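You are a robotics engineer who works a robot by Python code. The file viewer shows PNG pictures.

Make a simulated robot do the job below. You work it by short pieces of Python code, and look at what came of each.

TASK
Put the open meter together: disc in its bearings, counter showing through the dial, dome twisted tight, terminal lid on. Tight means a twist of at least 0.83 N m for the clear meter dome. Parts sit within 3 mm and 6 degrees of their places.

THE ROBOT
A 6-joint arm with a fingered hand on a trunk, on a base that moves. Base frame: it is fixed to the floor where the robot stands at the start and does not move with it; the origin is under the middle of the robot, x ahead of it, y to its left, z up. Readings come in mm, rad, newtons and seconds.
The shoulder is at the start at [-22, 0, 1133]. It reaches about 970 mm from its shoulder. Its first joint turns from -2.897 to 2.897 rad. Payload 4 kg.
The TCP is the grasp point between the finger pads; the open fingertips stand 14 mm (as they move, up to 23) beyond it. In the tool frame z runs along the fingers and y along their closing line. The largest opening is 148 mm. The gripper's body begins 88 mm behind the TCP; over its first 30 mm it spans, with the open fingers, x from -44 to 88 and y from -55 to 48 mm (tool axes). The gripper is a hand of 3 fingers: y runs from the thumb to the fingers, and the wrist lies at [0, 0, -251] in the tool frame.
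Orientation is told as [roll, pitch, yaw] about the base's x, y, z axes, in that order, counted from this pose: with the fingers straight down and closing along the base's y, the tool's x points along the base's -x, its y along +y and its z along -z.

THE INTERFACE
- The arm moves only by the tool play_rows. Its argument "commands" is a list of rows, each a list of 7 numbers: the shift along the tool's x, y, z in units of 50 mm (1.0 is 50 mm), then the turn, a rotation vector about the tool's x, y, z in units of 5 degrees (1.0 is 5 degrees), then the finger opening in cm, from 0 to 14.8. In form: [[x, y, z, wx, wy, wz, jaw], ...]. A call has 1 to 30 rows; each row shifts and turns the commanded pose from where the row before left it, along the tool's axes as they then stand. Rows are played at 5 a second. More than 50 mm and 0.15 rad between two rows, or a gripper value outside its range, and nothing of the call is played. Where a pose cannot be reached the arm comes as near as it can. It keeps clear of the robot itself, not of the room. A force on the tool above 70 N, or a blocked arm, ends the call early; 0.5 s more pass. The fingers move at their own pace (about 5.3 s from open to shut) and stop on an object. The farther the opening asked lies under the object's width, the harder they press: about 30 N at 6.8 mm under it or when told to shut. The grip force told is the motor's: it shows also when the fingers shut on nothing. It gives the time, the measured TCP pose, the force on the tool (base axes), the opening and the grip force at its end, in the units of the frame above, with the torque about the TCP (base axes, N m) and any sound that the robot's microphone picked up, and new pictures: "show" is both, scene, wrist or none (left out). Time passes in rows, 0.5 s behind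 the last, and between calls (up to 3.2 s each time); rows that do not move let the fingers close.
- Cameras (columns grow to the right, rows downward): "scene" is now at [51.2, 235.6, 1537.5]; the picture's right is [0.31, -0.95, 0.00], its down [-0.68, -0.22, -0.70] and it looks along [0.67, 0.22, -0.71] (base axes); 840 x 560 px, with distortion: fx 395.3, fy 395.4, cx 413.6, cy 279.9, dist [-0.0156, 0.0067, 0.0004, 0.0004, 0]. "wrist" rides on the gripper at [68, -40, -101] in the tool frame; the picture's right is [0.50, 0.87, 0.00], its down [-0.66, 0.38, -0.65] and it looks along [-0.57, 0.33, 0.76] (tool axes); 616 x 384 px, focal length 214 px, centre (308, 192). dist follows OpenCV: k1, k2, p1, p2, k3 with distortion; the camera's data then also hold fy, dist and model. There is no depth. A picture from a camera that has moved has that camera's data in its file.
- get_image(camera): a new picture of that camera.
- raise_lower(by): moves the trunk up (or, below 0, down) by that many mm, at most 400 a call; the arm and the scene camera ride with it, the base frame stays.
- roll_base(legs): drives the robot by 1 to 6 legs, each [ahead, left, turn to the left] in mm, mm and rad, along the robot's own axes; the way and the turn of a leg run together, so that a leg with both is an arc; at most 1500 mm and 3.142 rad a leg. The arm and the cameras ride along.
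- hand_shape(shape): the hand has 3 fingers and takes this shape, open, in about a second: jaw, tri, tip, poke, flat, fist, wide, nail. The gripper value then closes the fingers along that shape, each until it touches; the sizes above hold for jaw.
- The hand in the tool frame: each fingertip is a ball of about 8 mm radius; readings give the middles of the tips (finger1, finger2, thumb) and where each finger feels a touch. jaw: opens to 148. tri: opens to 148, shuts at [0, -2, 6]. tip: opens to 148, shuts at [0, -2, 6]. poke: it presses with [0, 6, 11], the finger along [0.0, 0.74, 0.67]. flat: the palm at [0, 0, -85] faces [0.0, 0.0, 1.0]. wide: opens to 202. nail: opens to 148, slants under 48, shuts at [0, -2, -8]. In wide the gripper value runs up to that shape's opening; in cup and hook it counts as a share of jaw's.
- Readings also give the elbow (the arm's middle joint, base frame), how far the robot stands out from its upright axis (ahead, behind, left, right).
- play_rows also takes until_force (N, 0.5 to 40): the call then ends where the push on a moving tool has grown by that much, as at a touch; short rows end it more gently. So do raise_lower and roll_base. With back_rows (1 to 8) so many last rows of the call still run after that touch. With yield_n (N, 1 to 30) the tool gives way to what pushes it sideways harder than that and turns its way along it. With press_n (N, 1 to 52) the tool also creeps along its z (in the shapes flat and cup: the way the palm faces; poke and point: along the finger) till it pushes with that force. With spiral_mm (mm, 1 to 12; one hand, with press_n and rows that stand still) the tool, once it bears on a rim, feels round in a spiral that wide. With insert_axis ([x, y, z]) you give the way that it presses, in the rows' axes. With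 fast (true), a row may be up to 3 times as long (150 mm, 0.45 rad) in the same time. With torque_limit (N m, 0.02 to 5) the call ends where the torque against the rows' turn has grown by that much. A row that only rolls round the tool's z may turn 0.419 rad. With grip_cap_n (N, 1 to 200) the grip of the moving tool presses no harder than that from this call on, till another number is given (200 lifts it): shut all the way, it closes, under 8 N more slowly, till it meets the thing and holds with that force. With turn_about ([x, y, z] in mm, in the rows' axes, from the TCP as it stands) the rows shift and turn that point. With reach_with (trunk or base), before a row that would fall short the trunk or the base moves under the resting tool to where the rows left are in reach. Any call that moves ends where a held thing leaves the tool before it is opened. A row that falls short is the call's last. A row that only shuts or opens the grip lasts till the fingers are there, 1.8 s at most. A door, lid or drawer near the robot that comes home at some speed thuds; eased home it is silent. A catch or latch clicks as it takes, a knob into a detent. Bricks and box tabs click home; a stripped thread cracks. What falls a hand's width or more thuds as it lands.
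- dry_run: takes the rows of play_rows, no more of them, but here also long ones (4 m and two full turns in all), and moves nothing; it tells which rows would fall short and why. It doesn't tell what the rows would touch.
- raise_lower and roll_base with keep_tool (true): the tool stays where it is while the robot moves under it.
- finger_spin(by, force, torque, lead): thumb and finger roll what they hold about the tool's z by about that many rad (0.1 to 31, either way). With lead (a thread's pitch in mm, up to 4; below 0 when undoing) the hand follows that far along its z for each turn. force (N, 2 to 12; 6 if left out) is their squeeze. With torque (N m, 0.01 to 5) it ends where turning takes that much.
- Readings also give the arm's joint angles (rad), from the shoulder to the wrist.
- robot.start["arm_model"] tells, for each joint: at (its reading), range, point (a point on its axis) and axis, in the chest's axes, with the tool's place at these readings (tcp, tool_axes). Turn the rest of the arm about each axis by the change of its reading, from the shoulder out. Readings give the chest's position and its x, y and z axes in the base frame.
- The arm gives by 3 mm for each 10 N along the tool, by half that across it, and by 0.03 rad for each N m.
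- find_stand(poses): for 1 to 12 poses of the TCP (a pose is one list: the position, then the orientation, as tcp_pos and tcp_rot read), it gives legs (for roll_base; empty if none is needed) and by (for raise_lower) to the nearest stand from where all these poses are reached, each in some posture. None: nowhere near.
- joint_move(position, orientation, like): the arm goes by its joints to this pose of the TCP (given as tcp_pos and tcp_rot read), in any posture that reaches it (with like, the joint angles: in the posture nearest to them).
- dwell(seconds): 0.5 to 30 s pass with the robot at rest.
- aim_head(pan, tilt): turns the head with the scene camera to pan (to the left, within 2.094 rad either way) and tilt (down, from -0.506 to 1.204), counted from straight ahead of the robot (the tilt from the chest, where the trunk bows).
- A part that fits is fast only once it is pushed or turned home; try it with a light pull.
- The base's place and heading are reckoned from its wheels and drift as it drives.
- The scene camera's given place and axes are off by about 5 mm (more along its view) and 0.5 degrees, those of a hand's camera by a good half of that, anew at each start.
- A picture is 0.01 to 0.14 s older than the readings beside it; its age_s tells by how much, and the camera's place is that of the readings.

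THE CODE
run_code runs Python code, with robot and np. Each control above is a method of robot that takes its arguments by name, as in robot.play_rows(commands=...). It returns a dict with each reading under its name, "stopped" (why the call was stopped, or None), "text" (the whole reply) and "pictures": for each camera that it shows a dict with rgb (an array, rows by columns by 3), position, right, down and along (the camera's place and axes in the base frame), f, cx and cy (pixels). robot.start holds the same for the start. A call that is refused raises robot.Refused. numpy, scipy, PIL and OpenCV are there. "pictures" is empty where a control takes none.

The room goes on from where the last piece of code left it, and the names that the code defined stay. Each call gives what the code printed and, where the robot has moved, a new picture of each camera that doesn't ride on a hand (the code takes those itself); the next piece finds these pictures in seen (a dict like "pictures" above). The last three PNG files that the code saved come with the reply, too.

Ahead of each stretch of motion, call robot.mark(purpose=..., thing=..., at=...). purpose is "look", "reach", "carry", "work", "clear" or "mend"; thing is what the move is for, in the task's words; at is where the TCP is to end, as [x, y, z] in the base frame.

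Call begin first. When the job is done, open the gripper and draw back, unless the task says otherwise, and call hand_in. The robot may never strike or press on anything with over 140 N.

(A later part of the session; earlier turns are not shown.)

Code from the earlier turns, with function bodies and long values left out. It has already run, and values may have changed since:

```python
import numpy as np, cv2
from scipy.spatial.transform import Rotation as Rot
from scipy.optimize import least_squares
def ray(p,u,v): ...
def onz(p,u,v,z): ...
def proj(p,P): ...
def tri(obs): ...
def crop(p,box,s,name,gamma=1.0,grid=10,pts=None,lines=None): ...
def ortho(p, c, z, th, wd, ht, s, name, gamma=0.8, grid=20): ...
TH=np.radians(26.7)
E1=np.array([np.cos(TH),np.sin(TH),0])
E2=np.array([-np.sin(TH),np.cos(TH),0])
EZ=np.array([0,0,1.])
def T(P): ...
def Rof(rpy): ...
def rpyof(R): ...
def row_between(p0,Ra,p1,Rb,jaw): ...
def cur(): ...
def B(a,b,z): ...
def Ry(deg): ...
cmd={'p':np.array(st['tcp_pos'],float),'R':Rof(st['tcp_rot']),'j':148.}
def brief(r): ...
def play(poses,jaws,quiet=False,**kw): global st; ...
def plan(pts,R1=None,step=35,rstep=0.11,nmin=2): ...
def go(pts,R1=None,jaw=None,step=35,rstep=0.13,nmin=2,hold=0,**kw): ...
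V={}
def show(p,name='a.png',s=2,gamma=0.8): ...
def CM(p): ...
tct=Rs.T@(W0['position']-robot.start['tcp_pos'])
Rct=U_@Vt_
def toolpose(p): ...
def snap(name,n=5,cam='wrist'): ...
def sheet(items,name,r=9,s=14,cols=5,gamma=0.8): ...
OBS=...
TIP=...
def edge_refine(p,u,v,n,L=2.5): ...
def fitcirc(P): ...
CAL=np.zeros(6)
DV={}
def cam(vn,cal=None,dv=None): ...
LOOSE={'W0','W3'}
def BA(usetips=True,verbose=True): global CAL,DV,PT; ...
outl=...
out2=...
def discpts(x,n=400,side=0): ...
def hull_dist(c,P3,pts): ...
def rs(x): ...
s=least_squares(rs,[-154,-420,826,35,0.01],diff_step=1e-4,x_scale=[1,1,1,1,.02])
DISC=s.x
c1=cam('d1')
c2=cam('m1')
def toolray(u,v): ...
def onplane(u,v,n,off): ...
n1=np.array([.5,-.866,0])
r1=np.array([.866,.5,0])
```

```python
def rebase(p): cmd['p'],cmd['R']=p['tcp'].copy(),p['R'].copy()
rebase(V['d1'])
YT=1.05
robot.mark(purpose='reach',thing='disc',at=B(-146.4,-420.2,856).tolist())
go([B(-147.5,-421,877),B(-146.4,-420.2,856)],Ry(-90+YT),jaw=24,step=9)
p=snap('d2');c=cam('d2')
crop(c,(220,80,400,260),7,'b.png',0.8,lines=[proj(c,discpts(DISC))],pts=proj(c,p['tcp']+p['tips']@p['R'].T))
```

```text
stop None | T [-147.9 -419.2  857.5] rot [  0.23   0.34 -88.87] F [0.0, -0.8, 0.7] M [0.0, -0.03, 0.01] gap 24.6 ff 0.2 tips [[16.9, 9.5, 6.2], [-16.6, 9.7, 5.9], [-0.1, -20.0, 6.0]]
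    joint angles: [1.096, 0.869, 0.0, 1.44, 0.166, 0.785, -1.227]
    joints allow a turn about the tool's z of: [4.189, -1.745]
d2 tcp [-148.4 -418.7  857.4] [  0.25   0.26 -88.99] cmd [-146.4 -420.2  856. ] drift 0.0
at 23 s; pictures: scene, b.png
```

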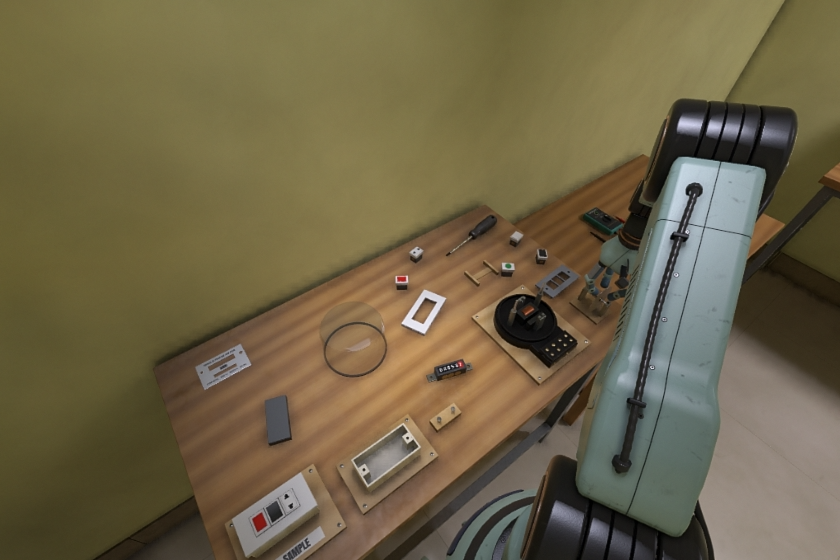

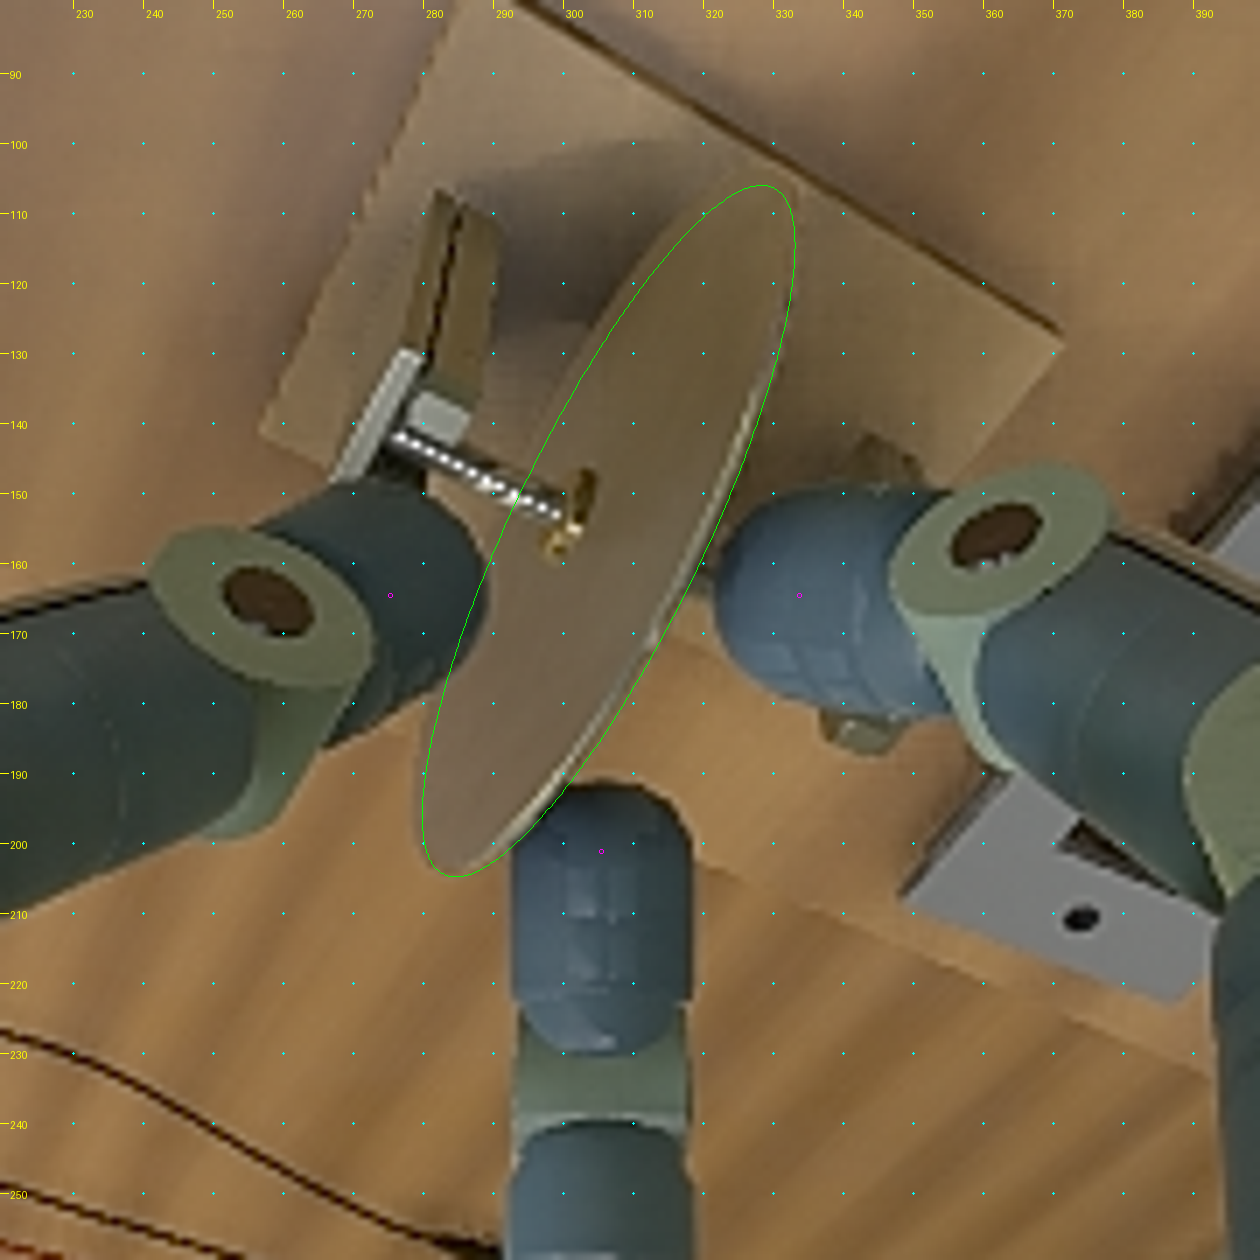

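```python
OBS['s_fl']['d2']=(371.7,128.8);OBS['ghole']['d2']=(374,210.7)
tgt=cmd['p']+E1*2.0-E2*1.2-EZ*0.8
r=play([(tgt,cmd['R'])]*7,[22]+[0]*6,grip_cap_n=8)
p=snap('d3');c=cam('d3')
crop(c,(220,80,400,260),7,'b.png',0.8,lines=[proj(c,discpts(DISC))],pts=proj(c,p['tcp']+p['tips']@p['R'].T))
```

```text
stop None | T [-146.  -420.1  856.3] rot [  0.23   0.34 -88.87] F [-1.1, 0.3, 0.0] M [-0.03, 0.01, 0.01] gap 2.0 ff 7.8 tips [[5.8, 4.1, 4.7], [-5.5, 4.1, 4.9], [0.5, -8.7, 5.8]]
    mean force: [-0.53, -0.11, 0.17]
    touch: [-, -, [-0.7, -4.2, 5.8]]
    joint angles: [1.094, 0.876, 0.0, 1.428, 0.164, 0.791, -1.222]
    joints allow a turn about the tool's z of: [4.189, -1.745]
d3 tcp [-144.3 -421.4  855.7] [  0.23   0.16 -88.92] cmd [-144.4 -421.4  855.2] drift 0.0
at 26 s; pictures: scene, b.png
```

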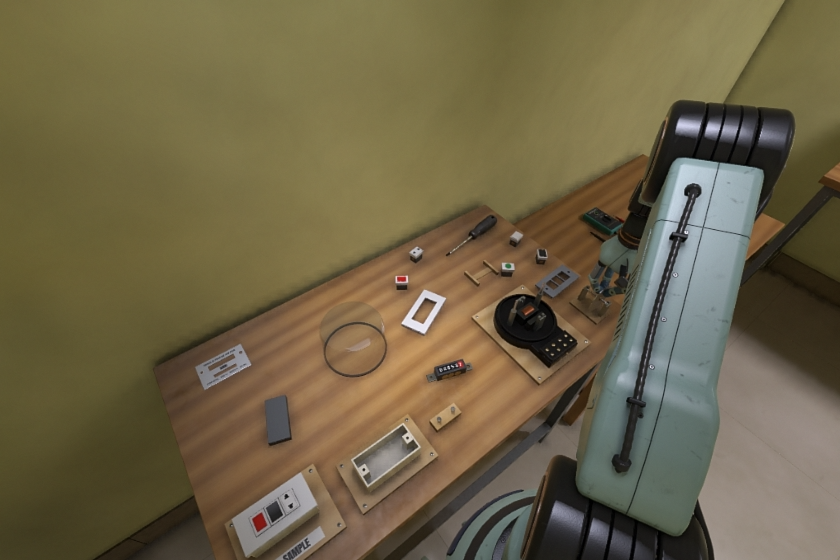

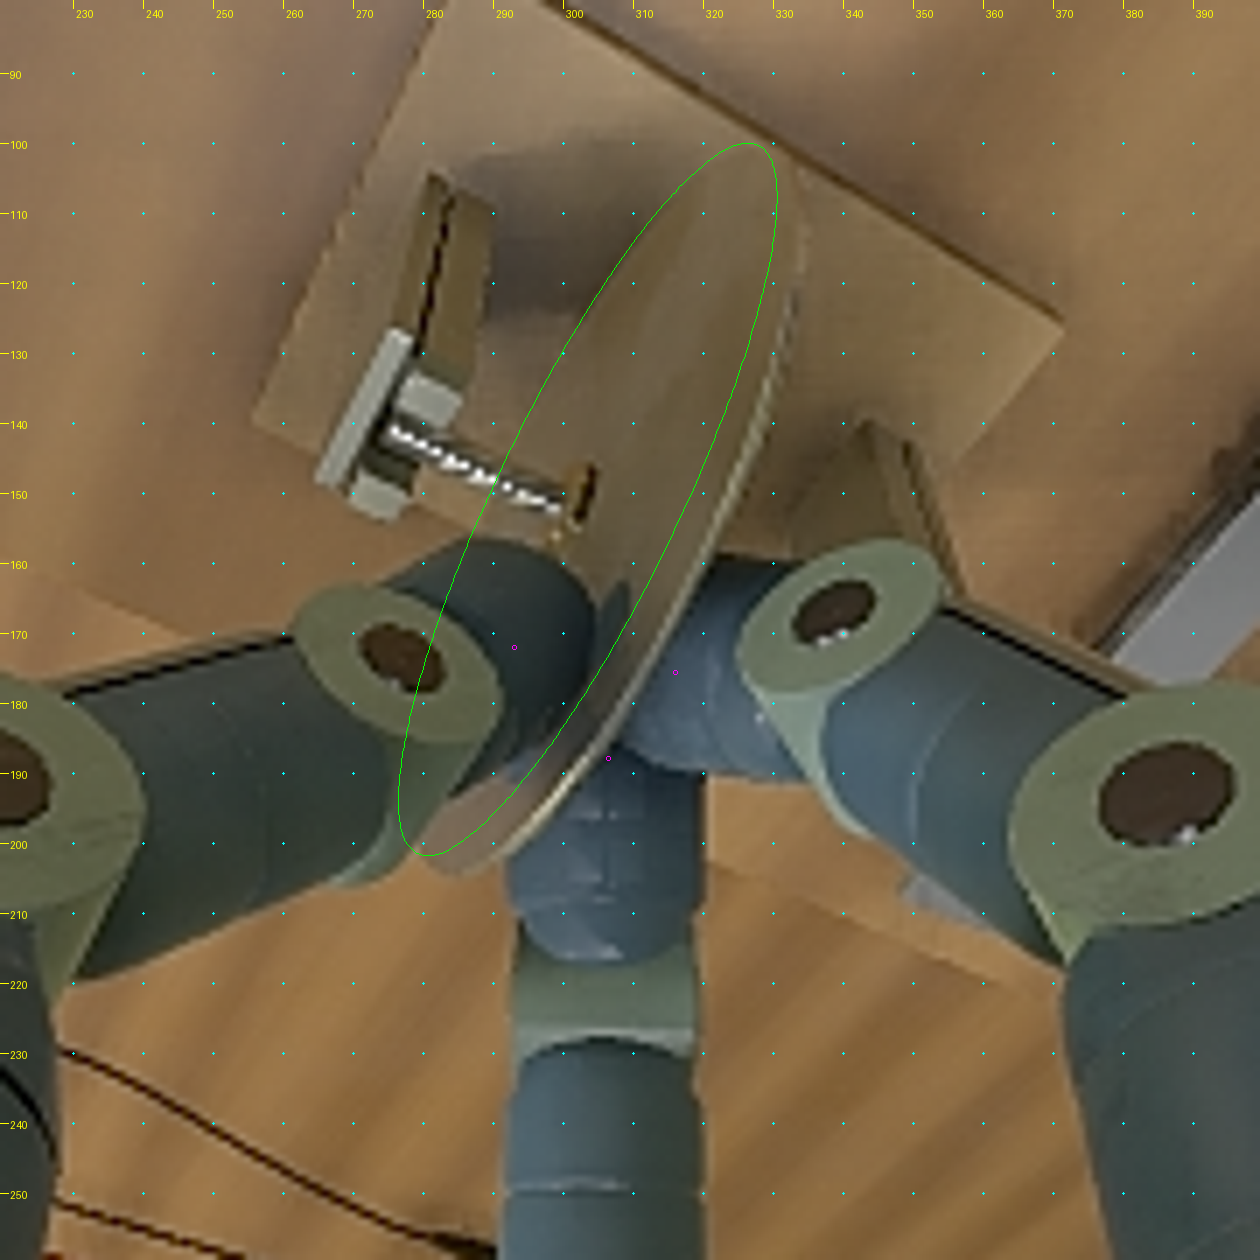

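```python
st=robot.dwell(seconds=0.5);brief(st)
p=snap('d3');c=cam('d3')
crop(c,(255,90,365,215),11,'b.png',0.8,grid=5)
```

```text
stop None | T [-146.  -420.1  856.3] rot [  0.23   0.34 -88.87] F [-0.6, -0.3, -0.8] M [-0.01, 0.03, 0.0] gap 2.0 ff 7.6 tips [[5.8, 4.1, 4.7], [-5.5, 4.1, 4.9], [0.5, -8.7, 5.8]]
    mean force: [-0.58, 0.15, 0.22]
    touch: [-, -, [0.3, -4.4, 5.8]]
    joint angles: [1.094, 0.876, 0.0, 1.428, 0.164, 0.791, -1.222]
d3 tcp [-144.3 -421.3  855.7] [  0.23   0.16 -88.93] cmd [-144.4 -421.4  855.2] drift 0.0
at 26 s; pictures: scene, b.png
```

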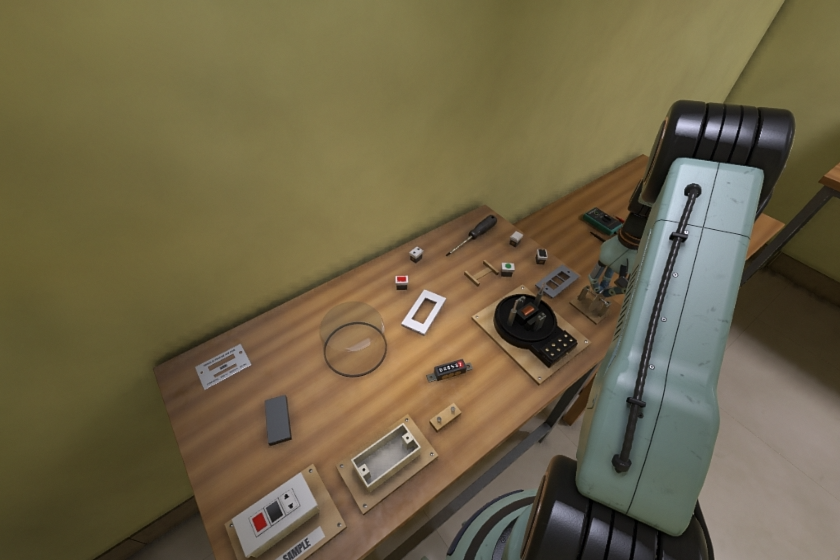

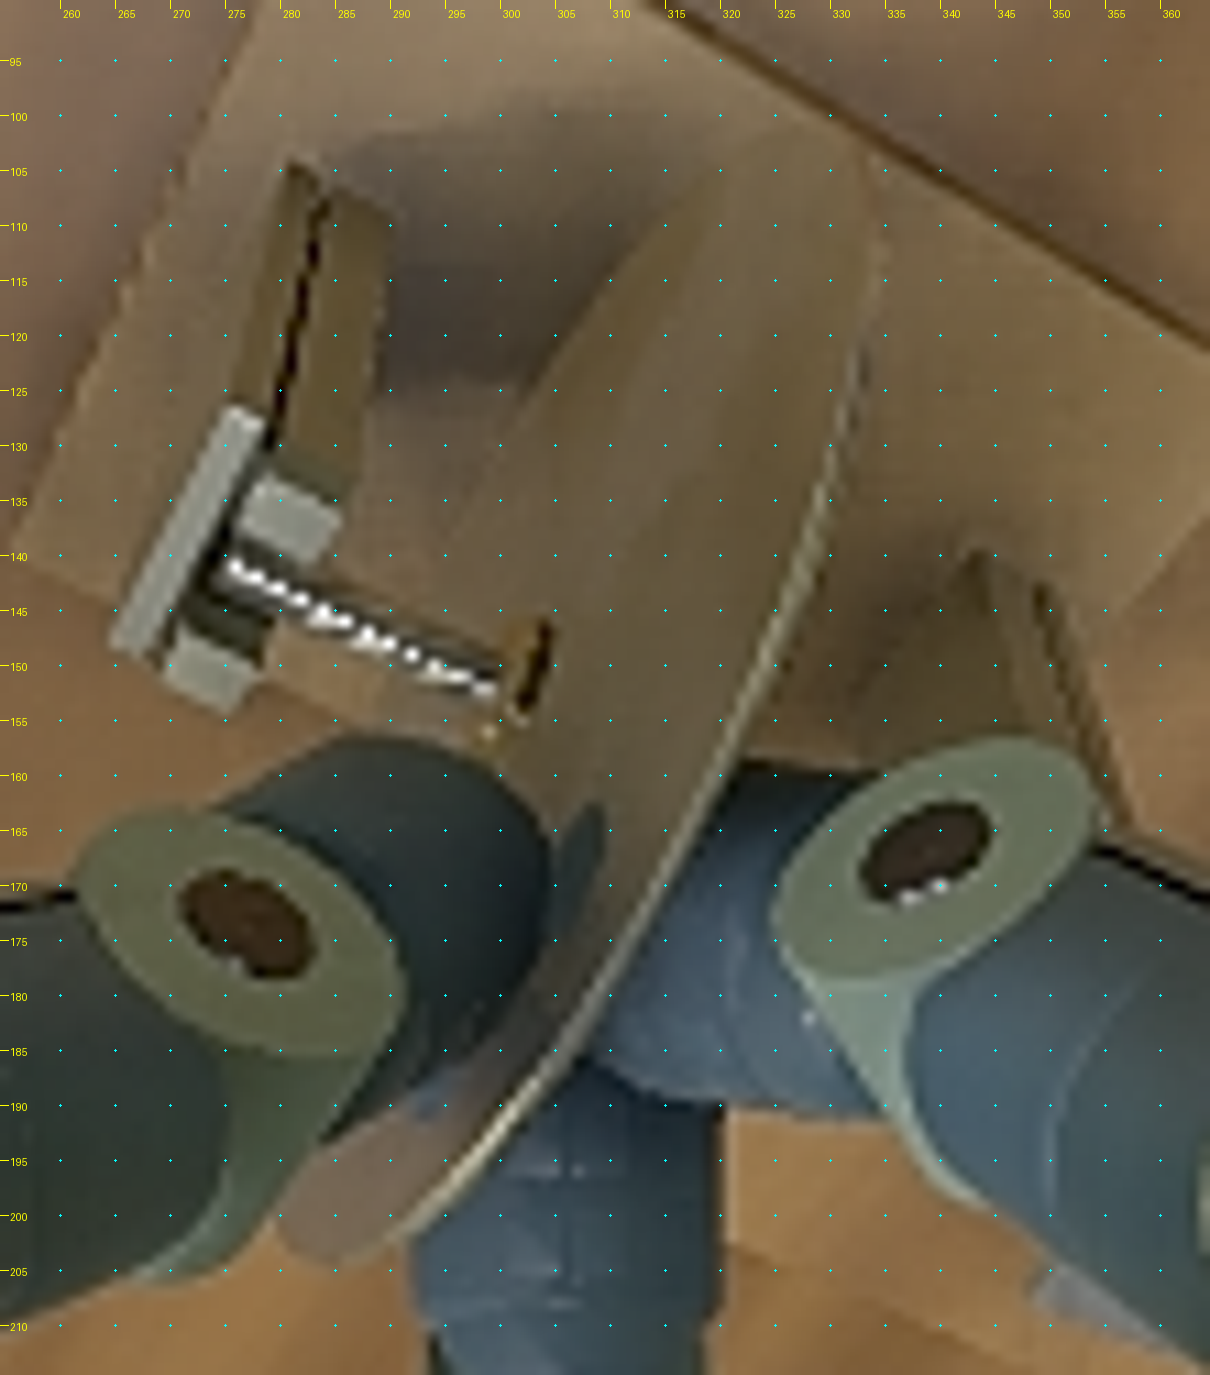

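```python
cmd['p']=B(-145.8,-420.3,856);cmd['R']=Rof([np.radians(.2),np.radians(.27),TH+np.radians(-88.92)])
robot.mark(purpose='carry',thing='disc',at=B(-94.5,-249,879).tolist())
go([B(-145.8,-420.3,868),B(-145,-417,895),B(-135,-375,935),B(-112,-295,945),B(-97,-255,932),B(-94.5,-249,912)],Ry(-90+YT),step=22)
p=snap('e1');c=cam('e1');show(c)
crop(c,(230,60,400,230),8,'b.png',0.7,grid=10)
```

```text
stop None | T [ -92.2 -249.5  912. ] rot [ -0.11   0.11 -89.04] F [-0.2, -0.3, -0.3] M [-0.02, 0.01, -0.02] gap 2.2 ff 7.9 tips [[5.8, 4.1, 4.7], [-5.5, 4.1, 4.9], [0.5, -8.7, 5.8]]
    touch: [-, -, [-0.8, -2.8, 5.2]]
    joint angles: [0.838, 0.529, 0.0, 1.892, 0.154, 0.646, -0.972]
    joints allow a turn about the tool's z of: [3.84, -1.92]
e1 tcp [ -91.1 -248.3  911.4] [-8.000e-02  7.000e-02 -8.904e+01] cmd [ -94.5 -249.   912. ] drift 0.0
at 30 s; pictures: scene, a.png, b.png
```

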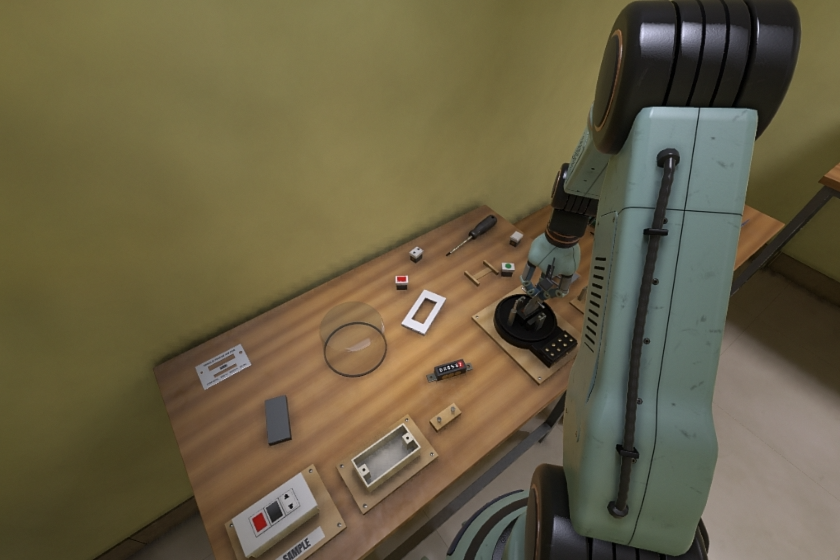

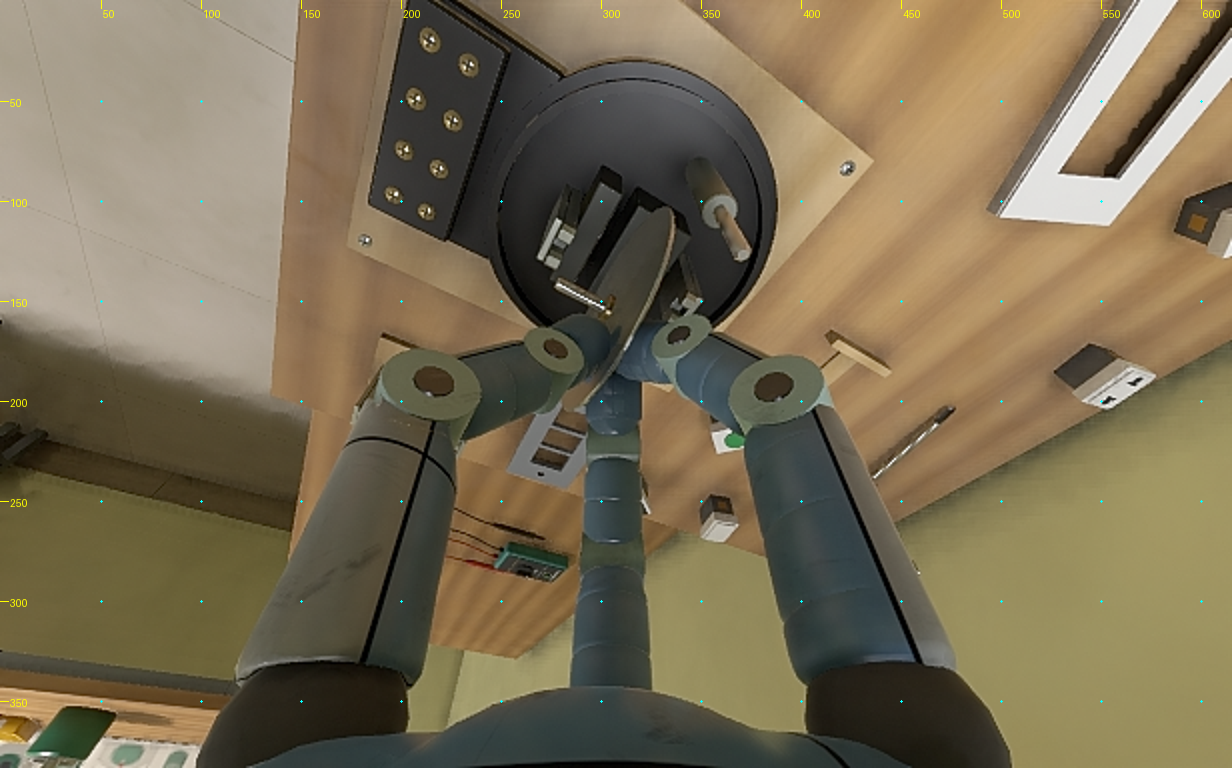

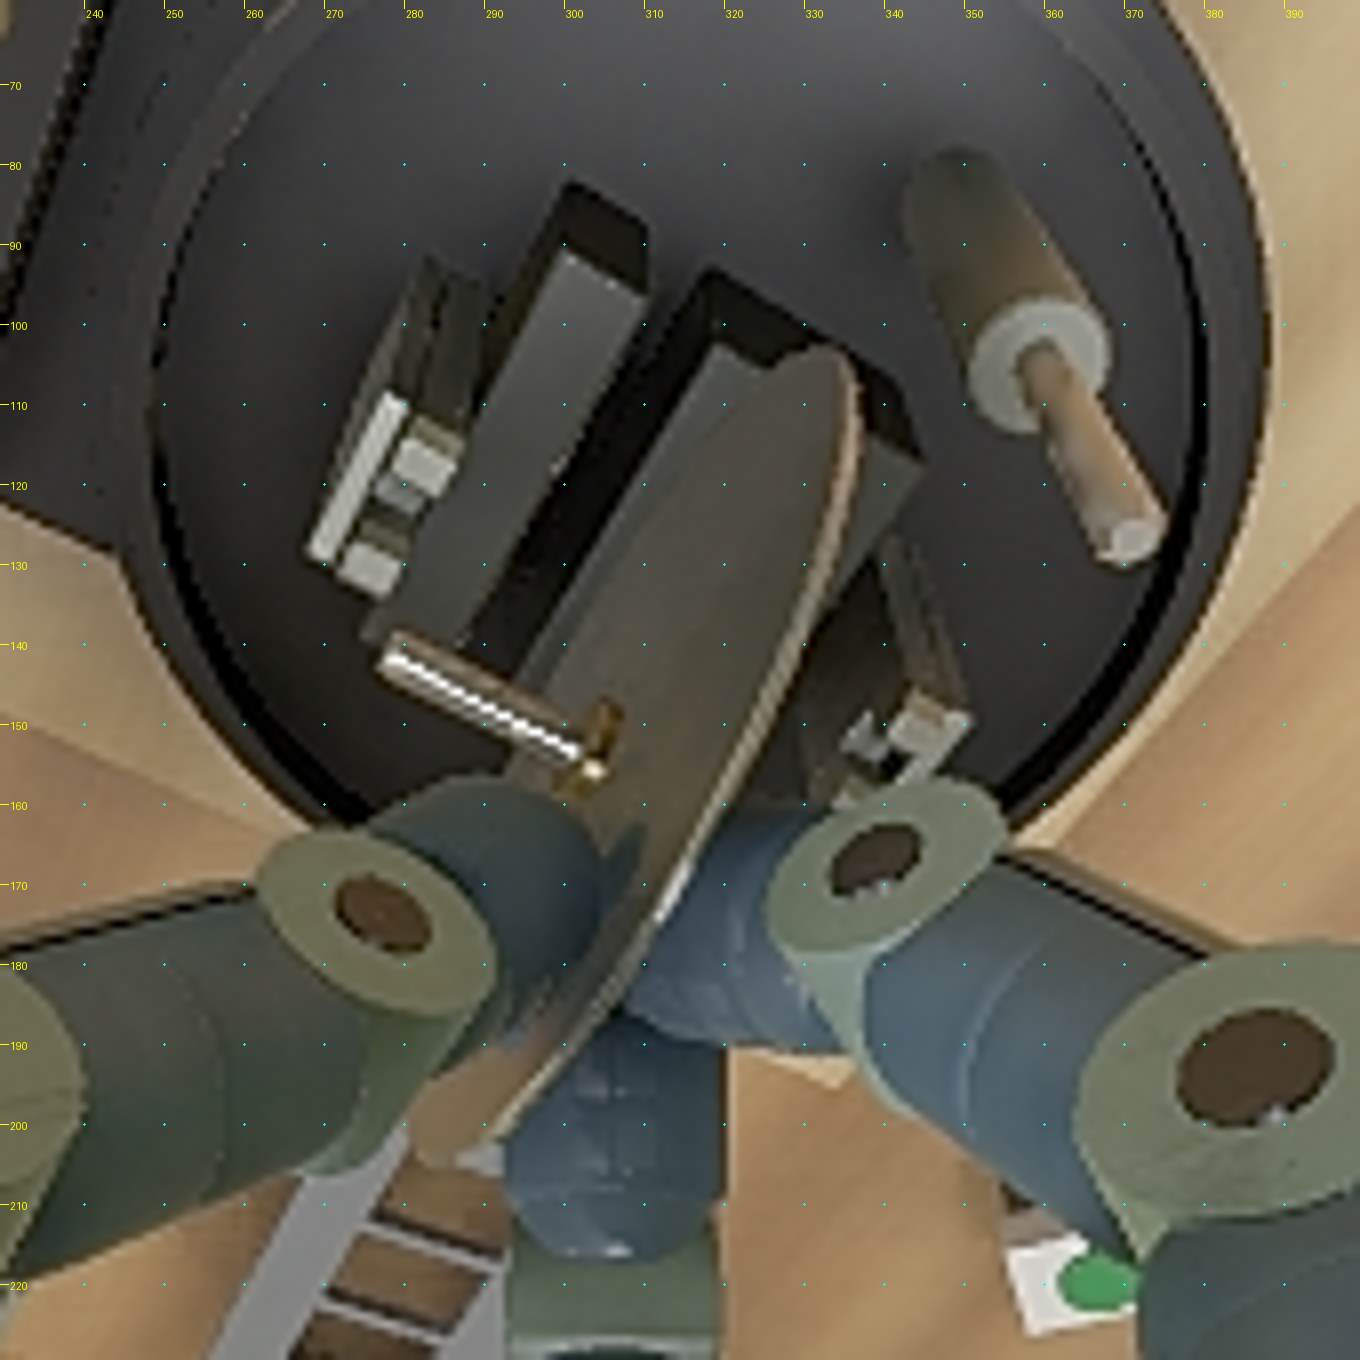

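```python
READ={'m1':([-76,-224.3,946.5],[.34,.17,-90.07]),'d1':([-157.5,-427.5,888.6],[-.06,-.17,-89.95]),'d2':([-147.9,-419.2,857.5],[.23,.34,-88.87]),'d3':([-146,-420.1,856.3],[.23,.34,-88.87]),'e1':([-92.2,-249.5,912],[-.11,.11,-89.04])}
tct=np.array([67.8,-39.7,-101.0]);CAL[:3]+=np.array([-0.4,-0.9,0.1])
def blend(p,pos,R):
    t,Rc_=toolpose(p);p['tcp']=0.6*pos+0.4*t;p['R']=Rot.from_rotvec(0.4*Rot.from_matrix(Rc_@R.T).as_rotvec()).as_matrix()@R
for k,(a,b_) in READ.items(): blend(V[k],B(*a),Rof(np.radians(b_)+[0,0,TH]))
blend(V['W5'],np.array([644.2,473.8,1067.0]),Rof([-0.001,0,0.47]))
def snap(name,n=5,cam='wrist'):
    ims=[robot.get_image(camera=cam)['pictures'][cam] for _ in range(n)]
    p=dict(ims[-1]); p['rgb']=np.mean([i['rgb'].astype(float) for i in ims[min(1,n-1):]],0)
    if cam=='wrist':
        blend(p,*cur()); p['tips']=np.array(st['fingertips']);p['cmd']=(cmd['p'].copy(),cmd['R'].copy())
        print(name,'tcp',T(p['tcp']),np.degrees(rpyof(p['R'])-[0,0,TH]).round(2),'cmd',T(cmd['p']))
    V[name]=p
    return p
np.set_printoptions(suppress=True,linewidth=160)
new={'np_l':(277.8,108.2),'np_r':(267.3,128.6),'j_nl':(300,90.3),'j_fl':(310.3,96.5),'j_nr':(274.6,139),'k_nl':(318.6,102),'k_fl':(345,117.5),'fp_l':(351.3,149),'shL':(359.3,105.2),'pinL':(370.6,127),'b_fl':(423.3,83.5),'b_nr':(182,120),'cA':(499.5,108.3),'cB':(554.5,112.3),'ciA':(529,86),'ciB':(560,89),'green':(366.5,219.7),'g1':(358,226.3),'bc_fl':(436,80),'HL':(443.5,186.5),
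't4':(214.5,19.8),'t8':(233.7,32),'t1':(196,97),'t5':(212.7,105.5)}
def add(vn,d):
    for k,uv in d.items(): OBS.setdefault(k,{})[vn]=uv
add('e1',new);add('m1',{'t4':(196.8,38),'t8':(213.5,47.5),'t1':(185.7,100.8),'t5':(200,107.5)});add('W0',{'t1':(333.9,207.6),'t4':(359.8,208.4),'t5':(333,212),'t8':(358.2,212.9),'b_nr':(314.1,193.7)})
sheet([(k,V['e1'],*OBS[k]['e1']) for k in list(new)[8:]]+[(k,V['m1'],*OBS[k]['m1']) for k in ('t4','t8','t1','t5')],'a.png')
```

```text
at 30 s; pictures: a.png
```

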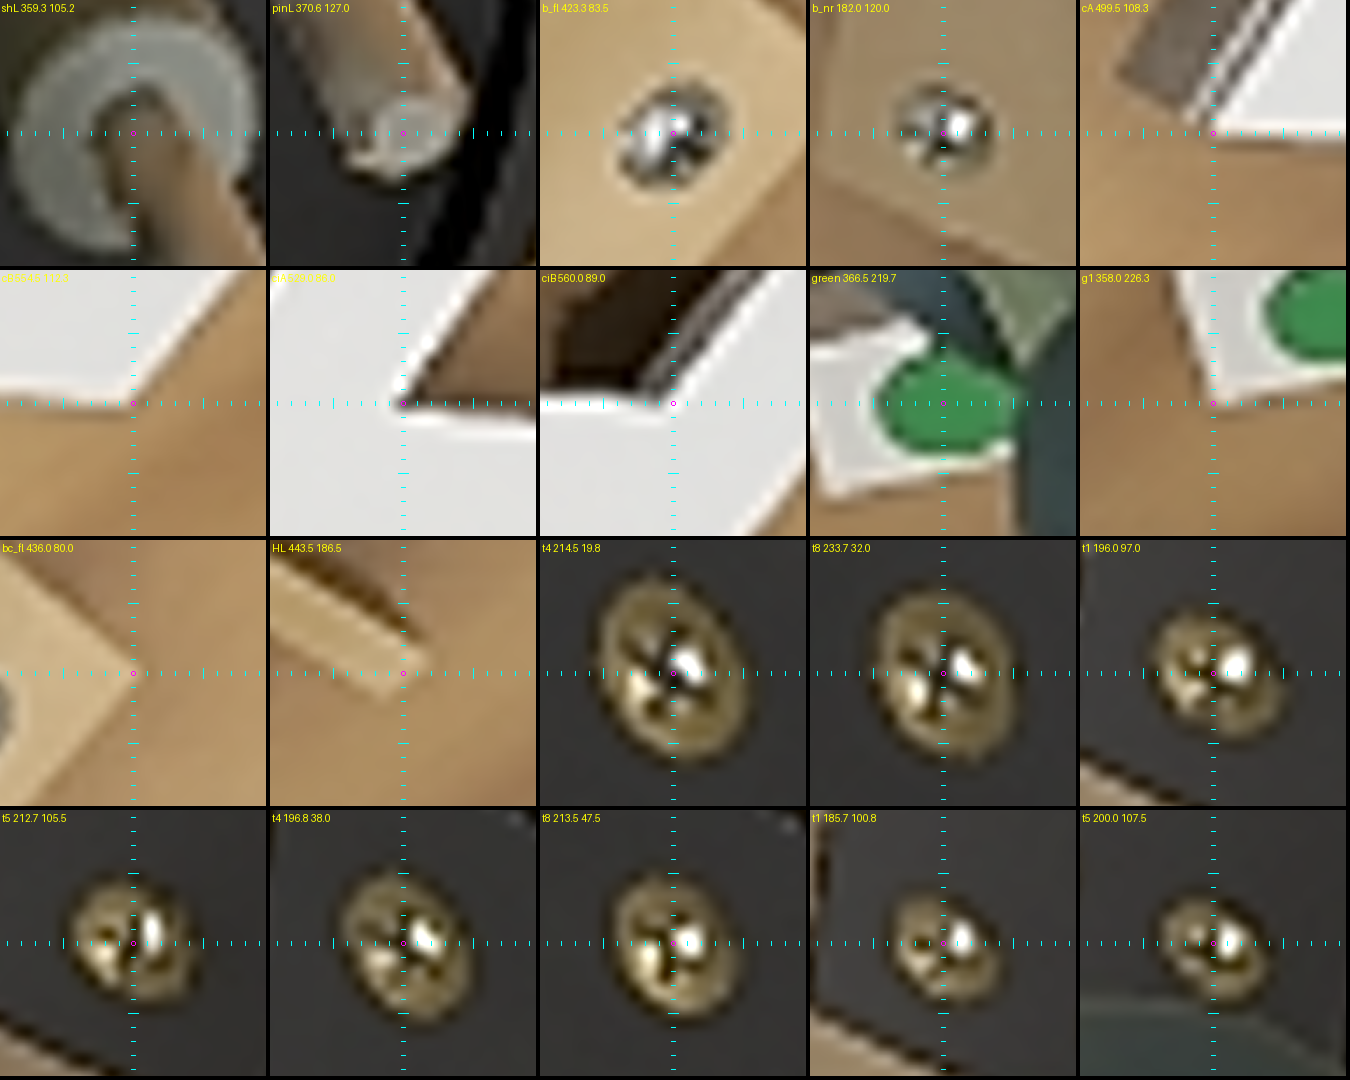

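```python
add('e1',{'pinL':(371,127.2),'t4':(214.5,19.5),'t5':(212.7,105.2),'green':(366.9,219.6),'ciA':(528.2,86.5),'ciB':(559.3,89.2),'cB':(554,112.9),'cA':(499.1,108.7),'b_fl':(423.3,83.7)})
add('m1',{'t4':(197,38.2),'t8':(213.6,47.7),'t1':(185.8,101.2),'t5':(200.1,107.9)})
import inspect
def BA(usetips=True,verbose=True):
    global CAL,DV,PT
    vs=sorted({v for o in OBS.values() for v in o if len(o)>1});ks=[k for k in OBS if len(OBS[k])>1]
    X0=np.array([tri([(cam(v),*uv) for v,uv in OBS[k].items()])[0] for k in ks])
    IDX={v:[j for j,k in enumerate(ks) if v in OBS[k]] for v in vs};UV={v:np.array([OBS[ks[j]][v] for j in IDX[v]]) for v in vs}
    def res(x,det=False):
        cal=x[:6];rt=x[6];dv=x[7:7+6*len(vs)].reshape(-1,6);X=x[7+6*len(vs):].reshape(-1,3)
        out=[cal[:3]/3,cal[3:]/6,[(rt-8.2)/0.5]];D={}
        for i,v in enumerate(vs):
            e=proj(cam(v,cal,dv[i]),X[IDX[v]])-UV[v];out.append(e.ravel()/0.3)
            if det:
                for j,ee in zip(IDX[v],e): D[(ks[j],v)]=ee
            out.append(dv[i]/(np.array([10,10,1.5,3,3,15]) if v in LOOSE else np.array([.6,.6,.5,1.5,1.5,1.5])))
        for g in LEVEL:
            z=np.array([X[ks.index(k),2] for k in g if k in ks]);out.append((z-z.mean())/0.25)
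        if usetips:
            C=Rct@Rot.from_rotvec(cal[3:]*1e-3).as_matrix()
            for vn in TIP:
                for i,P_ in TIP[vn].items():
                    d=np.c_[(np.array(P_)-[307.5,191.5])/214.1,np.ones(len(P_))]@C.T;d/=np.linalg.norm(d,axis=1)[:,None]
                    e=np.linalg.norm(np.cross(V[vn]['tips'][i]-tct-cal[:3],d),axis=1)-rt;out.append(e/1.5)
        return D if det else np.concatenate(out)
    x0=np.r_[CAL,8.2,np.concatenate([DV.get(v,np.zeros(6)) for v in vs]),X0.ravel()]
    s=least_squares(res,x0,loss='soft_l1',f_scale=2)
    sd=np.sqrt(np.diag(np.linalg.inv(s.jac.T@s.jac)))
    CAL=s.x[:6];DV={v:s.x[7+6*i:13+6*i] for i,v in enumerate(vs)};PT=dict(zip(ks,s.x[7+6*len(vs):].reshape(-1,3)))
    print('cal',s.x[:7].round(2),'sd',sd[:7].round(2),'cost',round(s.cost,1),len(s.fun)-len(s.x))
    if verbose:
        for v in vs: print(v,DV[v].round(2))
    for k,e in res(s.x,True).items():
        if np.abs(e).max()>0.7: print('  big',k,e.round(2))
LEVEL=[['bc_fr','bc_fl'],['b_fr','b_fl','b_nr','b_nl'],['shL','shR'],['pinL','pinR'],['k_nl','k_nr','k_fr','k_fl','j_nl','j_fl','j_nr','j_fr'],['np_l','np_r','fp_l','fp_r'],['t1','t4','t5','t8'],['cA','cB','ciA','ciB'],['s_fl','s_nl']]
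add('d2',{'sp_l':(276.8,129)});add('d1',{'sp_l':(298.8,105.4),'sp_r':(288.2,125.6)});add('d3',{'sp_l':(275.3,126),'sp_r':(264.2,148),'s_fl':(371.8,126.8)})
BA()
for k in PT:
    if k[0] in 'nfkjpsbt':print(k,T(PT[k]))
c=cam('e1')
ol=[(332.5,102.5),(335.8,105),(337.3,111),(336.8,120),(334.7,131),(330.5,142.5),(325,153.5),(318.5,165),(312.5,176.5),(306,187),(299,195.5),(292,202.5),(285,205.3),(281,203),(326,105),(320.5,110.5),(314.5,119),(308,130)]
shaftE=[(279,138.2),(288,142.7),(297,147.3),(276.5,143.3),(286,148),(295,152.5)]
def discmodel(x,R_=37.4):
    ax=Rot.from_euler('z',x[3]).apply(E1*np.cos(x[4])+EZ*np.sin(x[4]));lat=np.cross(EZ,ax);lat/=np.linalg.norm(lat);up=np.cross(ax,lat)
    a=np.linspace(0,2*np.pi,300);ring=np.cos(a)[:,None]*lat+np.sin(a)[:,None]*up;C=B(*x[:3])
    return C,ax,np.r_[C+R_*ring+.9*ax,C+R_*ring-.9*ax],np.r_[C+1.9*ring+5*ax,C+1.9*ring-26*ax]
def rs(x):
    C,ax,D_,S_=discmodel(x)
    return np.r_[hull_dist(c,D_,ol),hull_dist(c,S_,shaftE)]
s=least_squares(rs,[-94,-249,880,0.02,0.01],diff_step=1e-3,x_scale=[1,1,1,.02,.02]);print(s.x[:3].round(1),np.degrees(s.x[3:]),s.fun.round(1), np.sqrt(np.diag(np.linalg.inv(s.jac.T@s.jac)))*.4)
C,ax,D_,S_=discmodel(s.x);DX=s.x
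print('tcp',T(c['tcp']),np.degrees(rpyof(c['R'])-[0,0,TH]).round(2))
crop(c,(255,90,365,215),11,'b.png',0.7,grid=5,lines=[proj(c,D_[:300]),proj(c,D_[300:]),proj(c,[C-20*ax,C+42*ax])],pts=ol+shaftE)
```

```text
cal [ 2.03  0.41  2.24 -4.47  3.32 -2.42  8.27] sd [0.64 0.55 1.17 1.89 2.59 1.85 0.32] cost 892.2 177
W0 [2.66 2.78 1.76 0.64 0.12 6.81]
W3 [ 1.94  0.01 -0.15  0.35 -0.09  2.97]
W5 [ 0.1  -0.2   0.04 -0.19 -0.04 -0.28]
d1 [ 0.36 -0.9   0.04 -0.1  -0.74 -4.29]
d2 [-0.04  0.95  0.4   0.29  0.16  2.68]
d3 [-0.37 -0.1  -0.22 -0.16  0.1  -0.11]
e1 [-0.48 -0.01 -0.08 -0.31 -0.22  2.34]
m1 [ 0.41  0.27 -0.32  0.07  0.47 -0.88]
  big ('ghole', 'd1') [-0.74  1.7 ]
  big ('s_fl', 'd1') [ 1.01 -0.88]
  big ('ghole', 'd2') [ 62.31 -62.76]
  big ('s_fl', 'd2') [-0.87  0.63]
bc_fr [   2.4 -331.9  788.4]
b_fr [  -6.7 -323.3  789.4]
b_fl [  -9.5 -170.5  789.4]
bc_fl [  -1.3 -161.9  788.4]
sdh [ 221.7 -428.3  809.5]
s_fl [-100.2 -388.7  784. ]
s_nl [-180.9 -391.1  783.9]
shL [ -74.5 -206.   857.3]
shR [ -72.8 -291.   857.4]
pinL [ -74.6 -205.9  893.4]
pinR [ -72.7 -290.8  893.3]
k_nl [ -94.8 -224.8  834.2]
k_nr [ -93.8 -272.3  834.2]
k_fr [ -67.9 -272.5  834.2]
k_fl [ -69.1 -224.1  834.2]
j_nl [-112.1 -225.1  834.2]
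j_fl [-102.7 -224.8  834.2]
j_nr [-111.2 -272.5  834.2]
j_fr [-101.6 -272.6  834.3]
np_l [-122.2 -240.2  850.5]
np_r [-121.9 -258.8  850.5]
fp_l [ -53.7 -238.6  850.5]
fp_r [ -53.3 -257.9  850.5]
b_nr [-199.  -327.2  789.3]
t4 [-185.1 -220.1  817.4]
t8 [-171.1 -219.9  817.4]
t1 [-184.1 -280.6  817.4]
t5 [-169.9 -280.2  817.4]
sp_l [-173.5 -412.2  822.7]
sp_r [-173.2 -430.3  823.2]
[ -93.8 -247.   882.3] [1.63963107 2.30497476] [-0.3  0.3  0.6  0.  -0.8 -0.8 -0.1  0.6  0.1 -0.1  0.3  0.3  0.1 -0.1 -0.5 -0.4  0.2  0.8  0.3  0.1 -0.  -0.1  0.   0.1] [0.17776837 0.23416438 0.45931023 0.00428505 0.00321178]
tcp [ -92.6 -249.   911.6] [ -0.09   0.07 -88.91]
at 30 s; pictures: b.png
```

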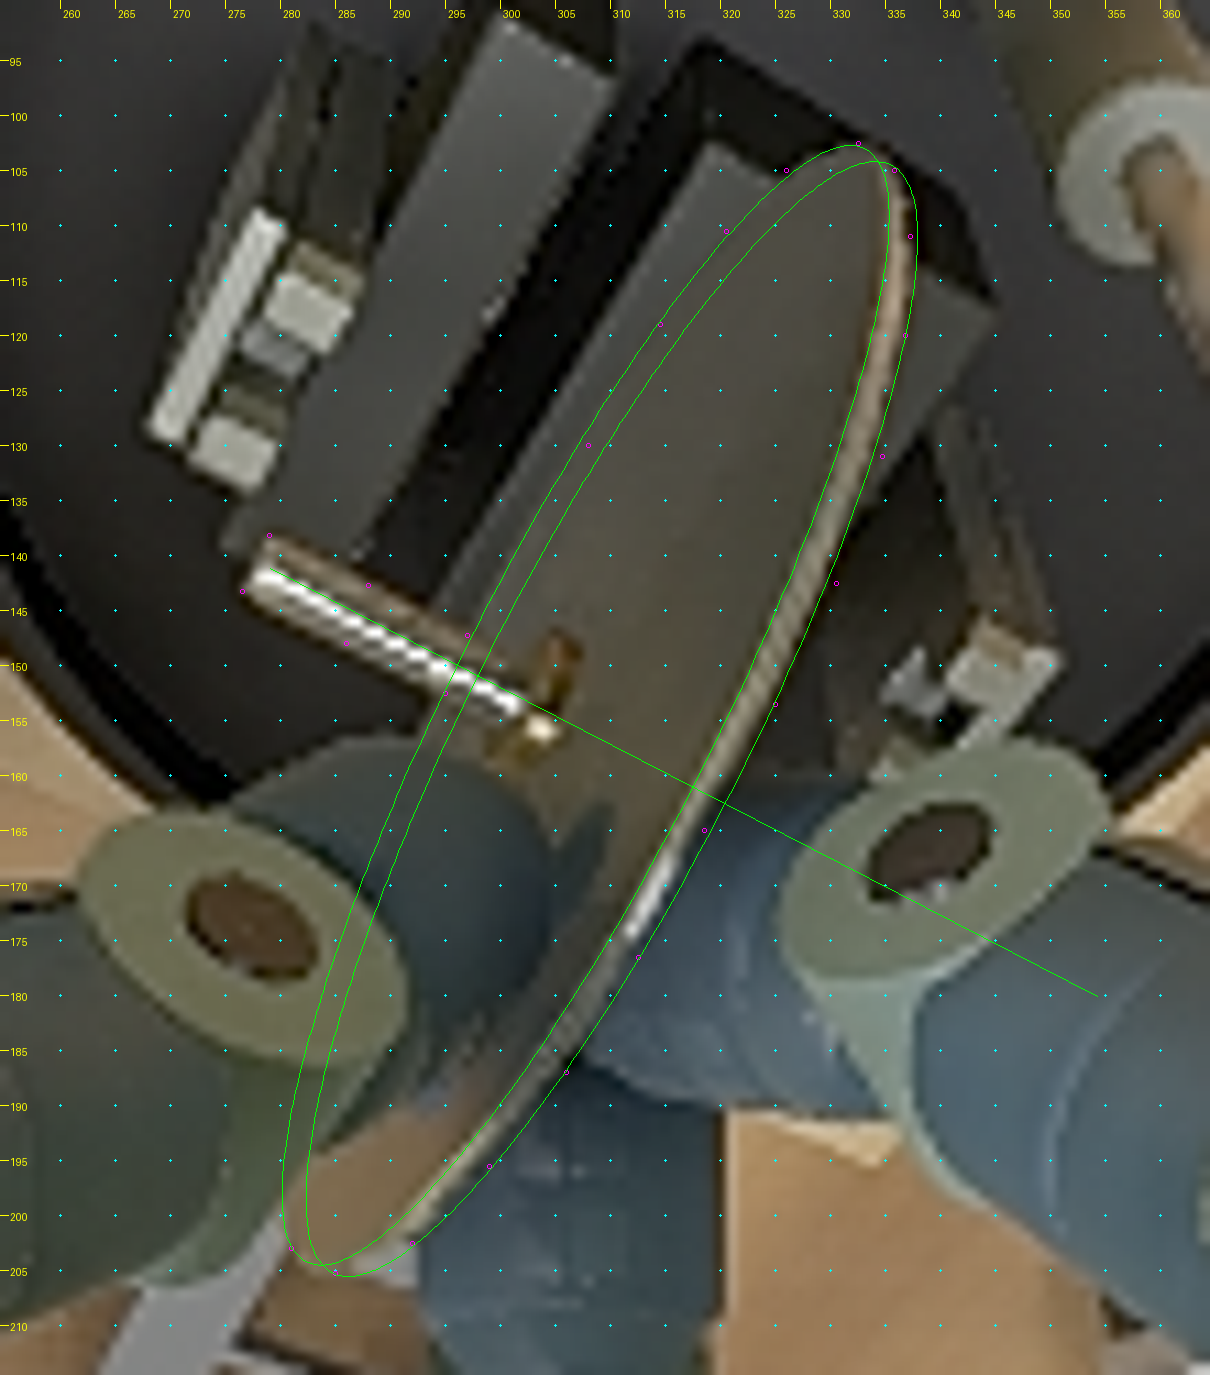

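```python
del OBS['ghole']['d2']
BA(verbose=False);c=cam('e1')
s=least_squares(rs,DX,diff_step=1e-3,x_scale=[1,1,1,.02,.02]);DX=s.x;print(s.x[:3].round(1),np.degrees(s.x[3:]))
C,ax,D_,S_=discmodel(s.x)
gap=np.mean([PT[k] for k in('k_nl','k_nr','j_fl','j_fr')],0);print('gap',T(gap))
Cin=c['R'].T@(C-c['tcp']);axin=c['R'].T@ax;print(Cin,axin)
axT=Rot.from_euler('z',np.radians(1.15)).apply(E1)
dR=Rot.from_rotvec(0.85*np.cross(ax,axT)).as_matrix()
Rn=dR@c['R'];goalC=np.r_[gap[:2],856.]
tn=goalC-Rn@Cin;print('tcp goal',T(tn))
off=0.5*(cmd['p']-c['tcp']);print(off)
robot.mark(purpose='carry',thing='disc',at=(tn-EZ*10).tolist())
go([tn+off+EZ*18,tn+off],dR@cmd['R'],step=6,until_force=4)
p=snap('e2');c=cam('e2')
C=c['tcp']+c['R']@Cin;ax=c['R']@axin;print(T(C))
crop(c,(255,90,365,215),11,'b.png',0.7,grid=5,pts=proj(c,[PT[k] for k in ('np_l','np_r','j_nl','j_fl','k_nl','k_fl')]+[C-20.5*ax]))
show(c)
```

```text
cal [ 2.22  0.36  1.95 -4.23  2.42 -0.83  8.27] sd [0.64 0.55 1.17 1.88 2.53 1.78 0.31] cost 40.5 175
[ -94.  -246.6  882.7] [1.55986847 2.31097779]
gap [ -98.6 -247.8  835.5]
[ 2.13242401 -1.30239535 29.06070984] [ 0.00775114  0.99908612 -0.04203386]
tcp goal [ -96.3 -250.   885. ]
[-0.76968477 -0.5281221   0.11000314]
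stop None | T [ -96.1 -251.1  884.4] rot [ -2.12  -0.17 -89.44] F [0.3, 0.0, -0.3] M [0.04, 0.01, 0.02] gap 2.2 ff 7.4 tips [[5.8, 4.1, 4.7], [-5.5, 4.1, 4.9], [0.5, -8.7, 5.8]]
    touch: [-, -, [-0.4, -3.1, 5.0]]
    joint angles: [0.824, 0.592, 0.0, 1.878, 0.108, 0.613, -0.918]
    joints allow a turn about the tool's z of: [3.84, -2.094]
e2 tcp [ -95.5 -251.   884.6] [ -2.11  -0.2  -89.41] cmd [ -97.2 -250.1  885.1]
[ -97.9 -249.   855.6]
at 31 s; pictures: scene, b.png, a.png
```

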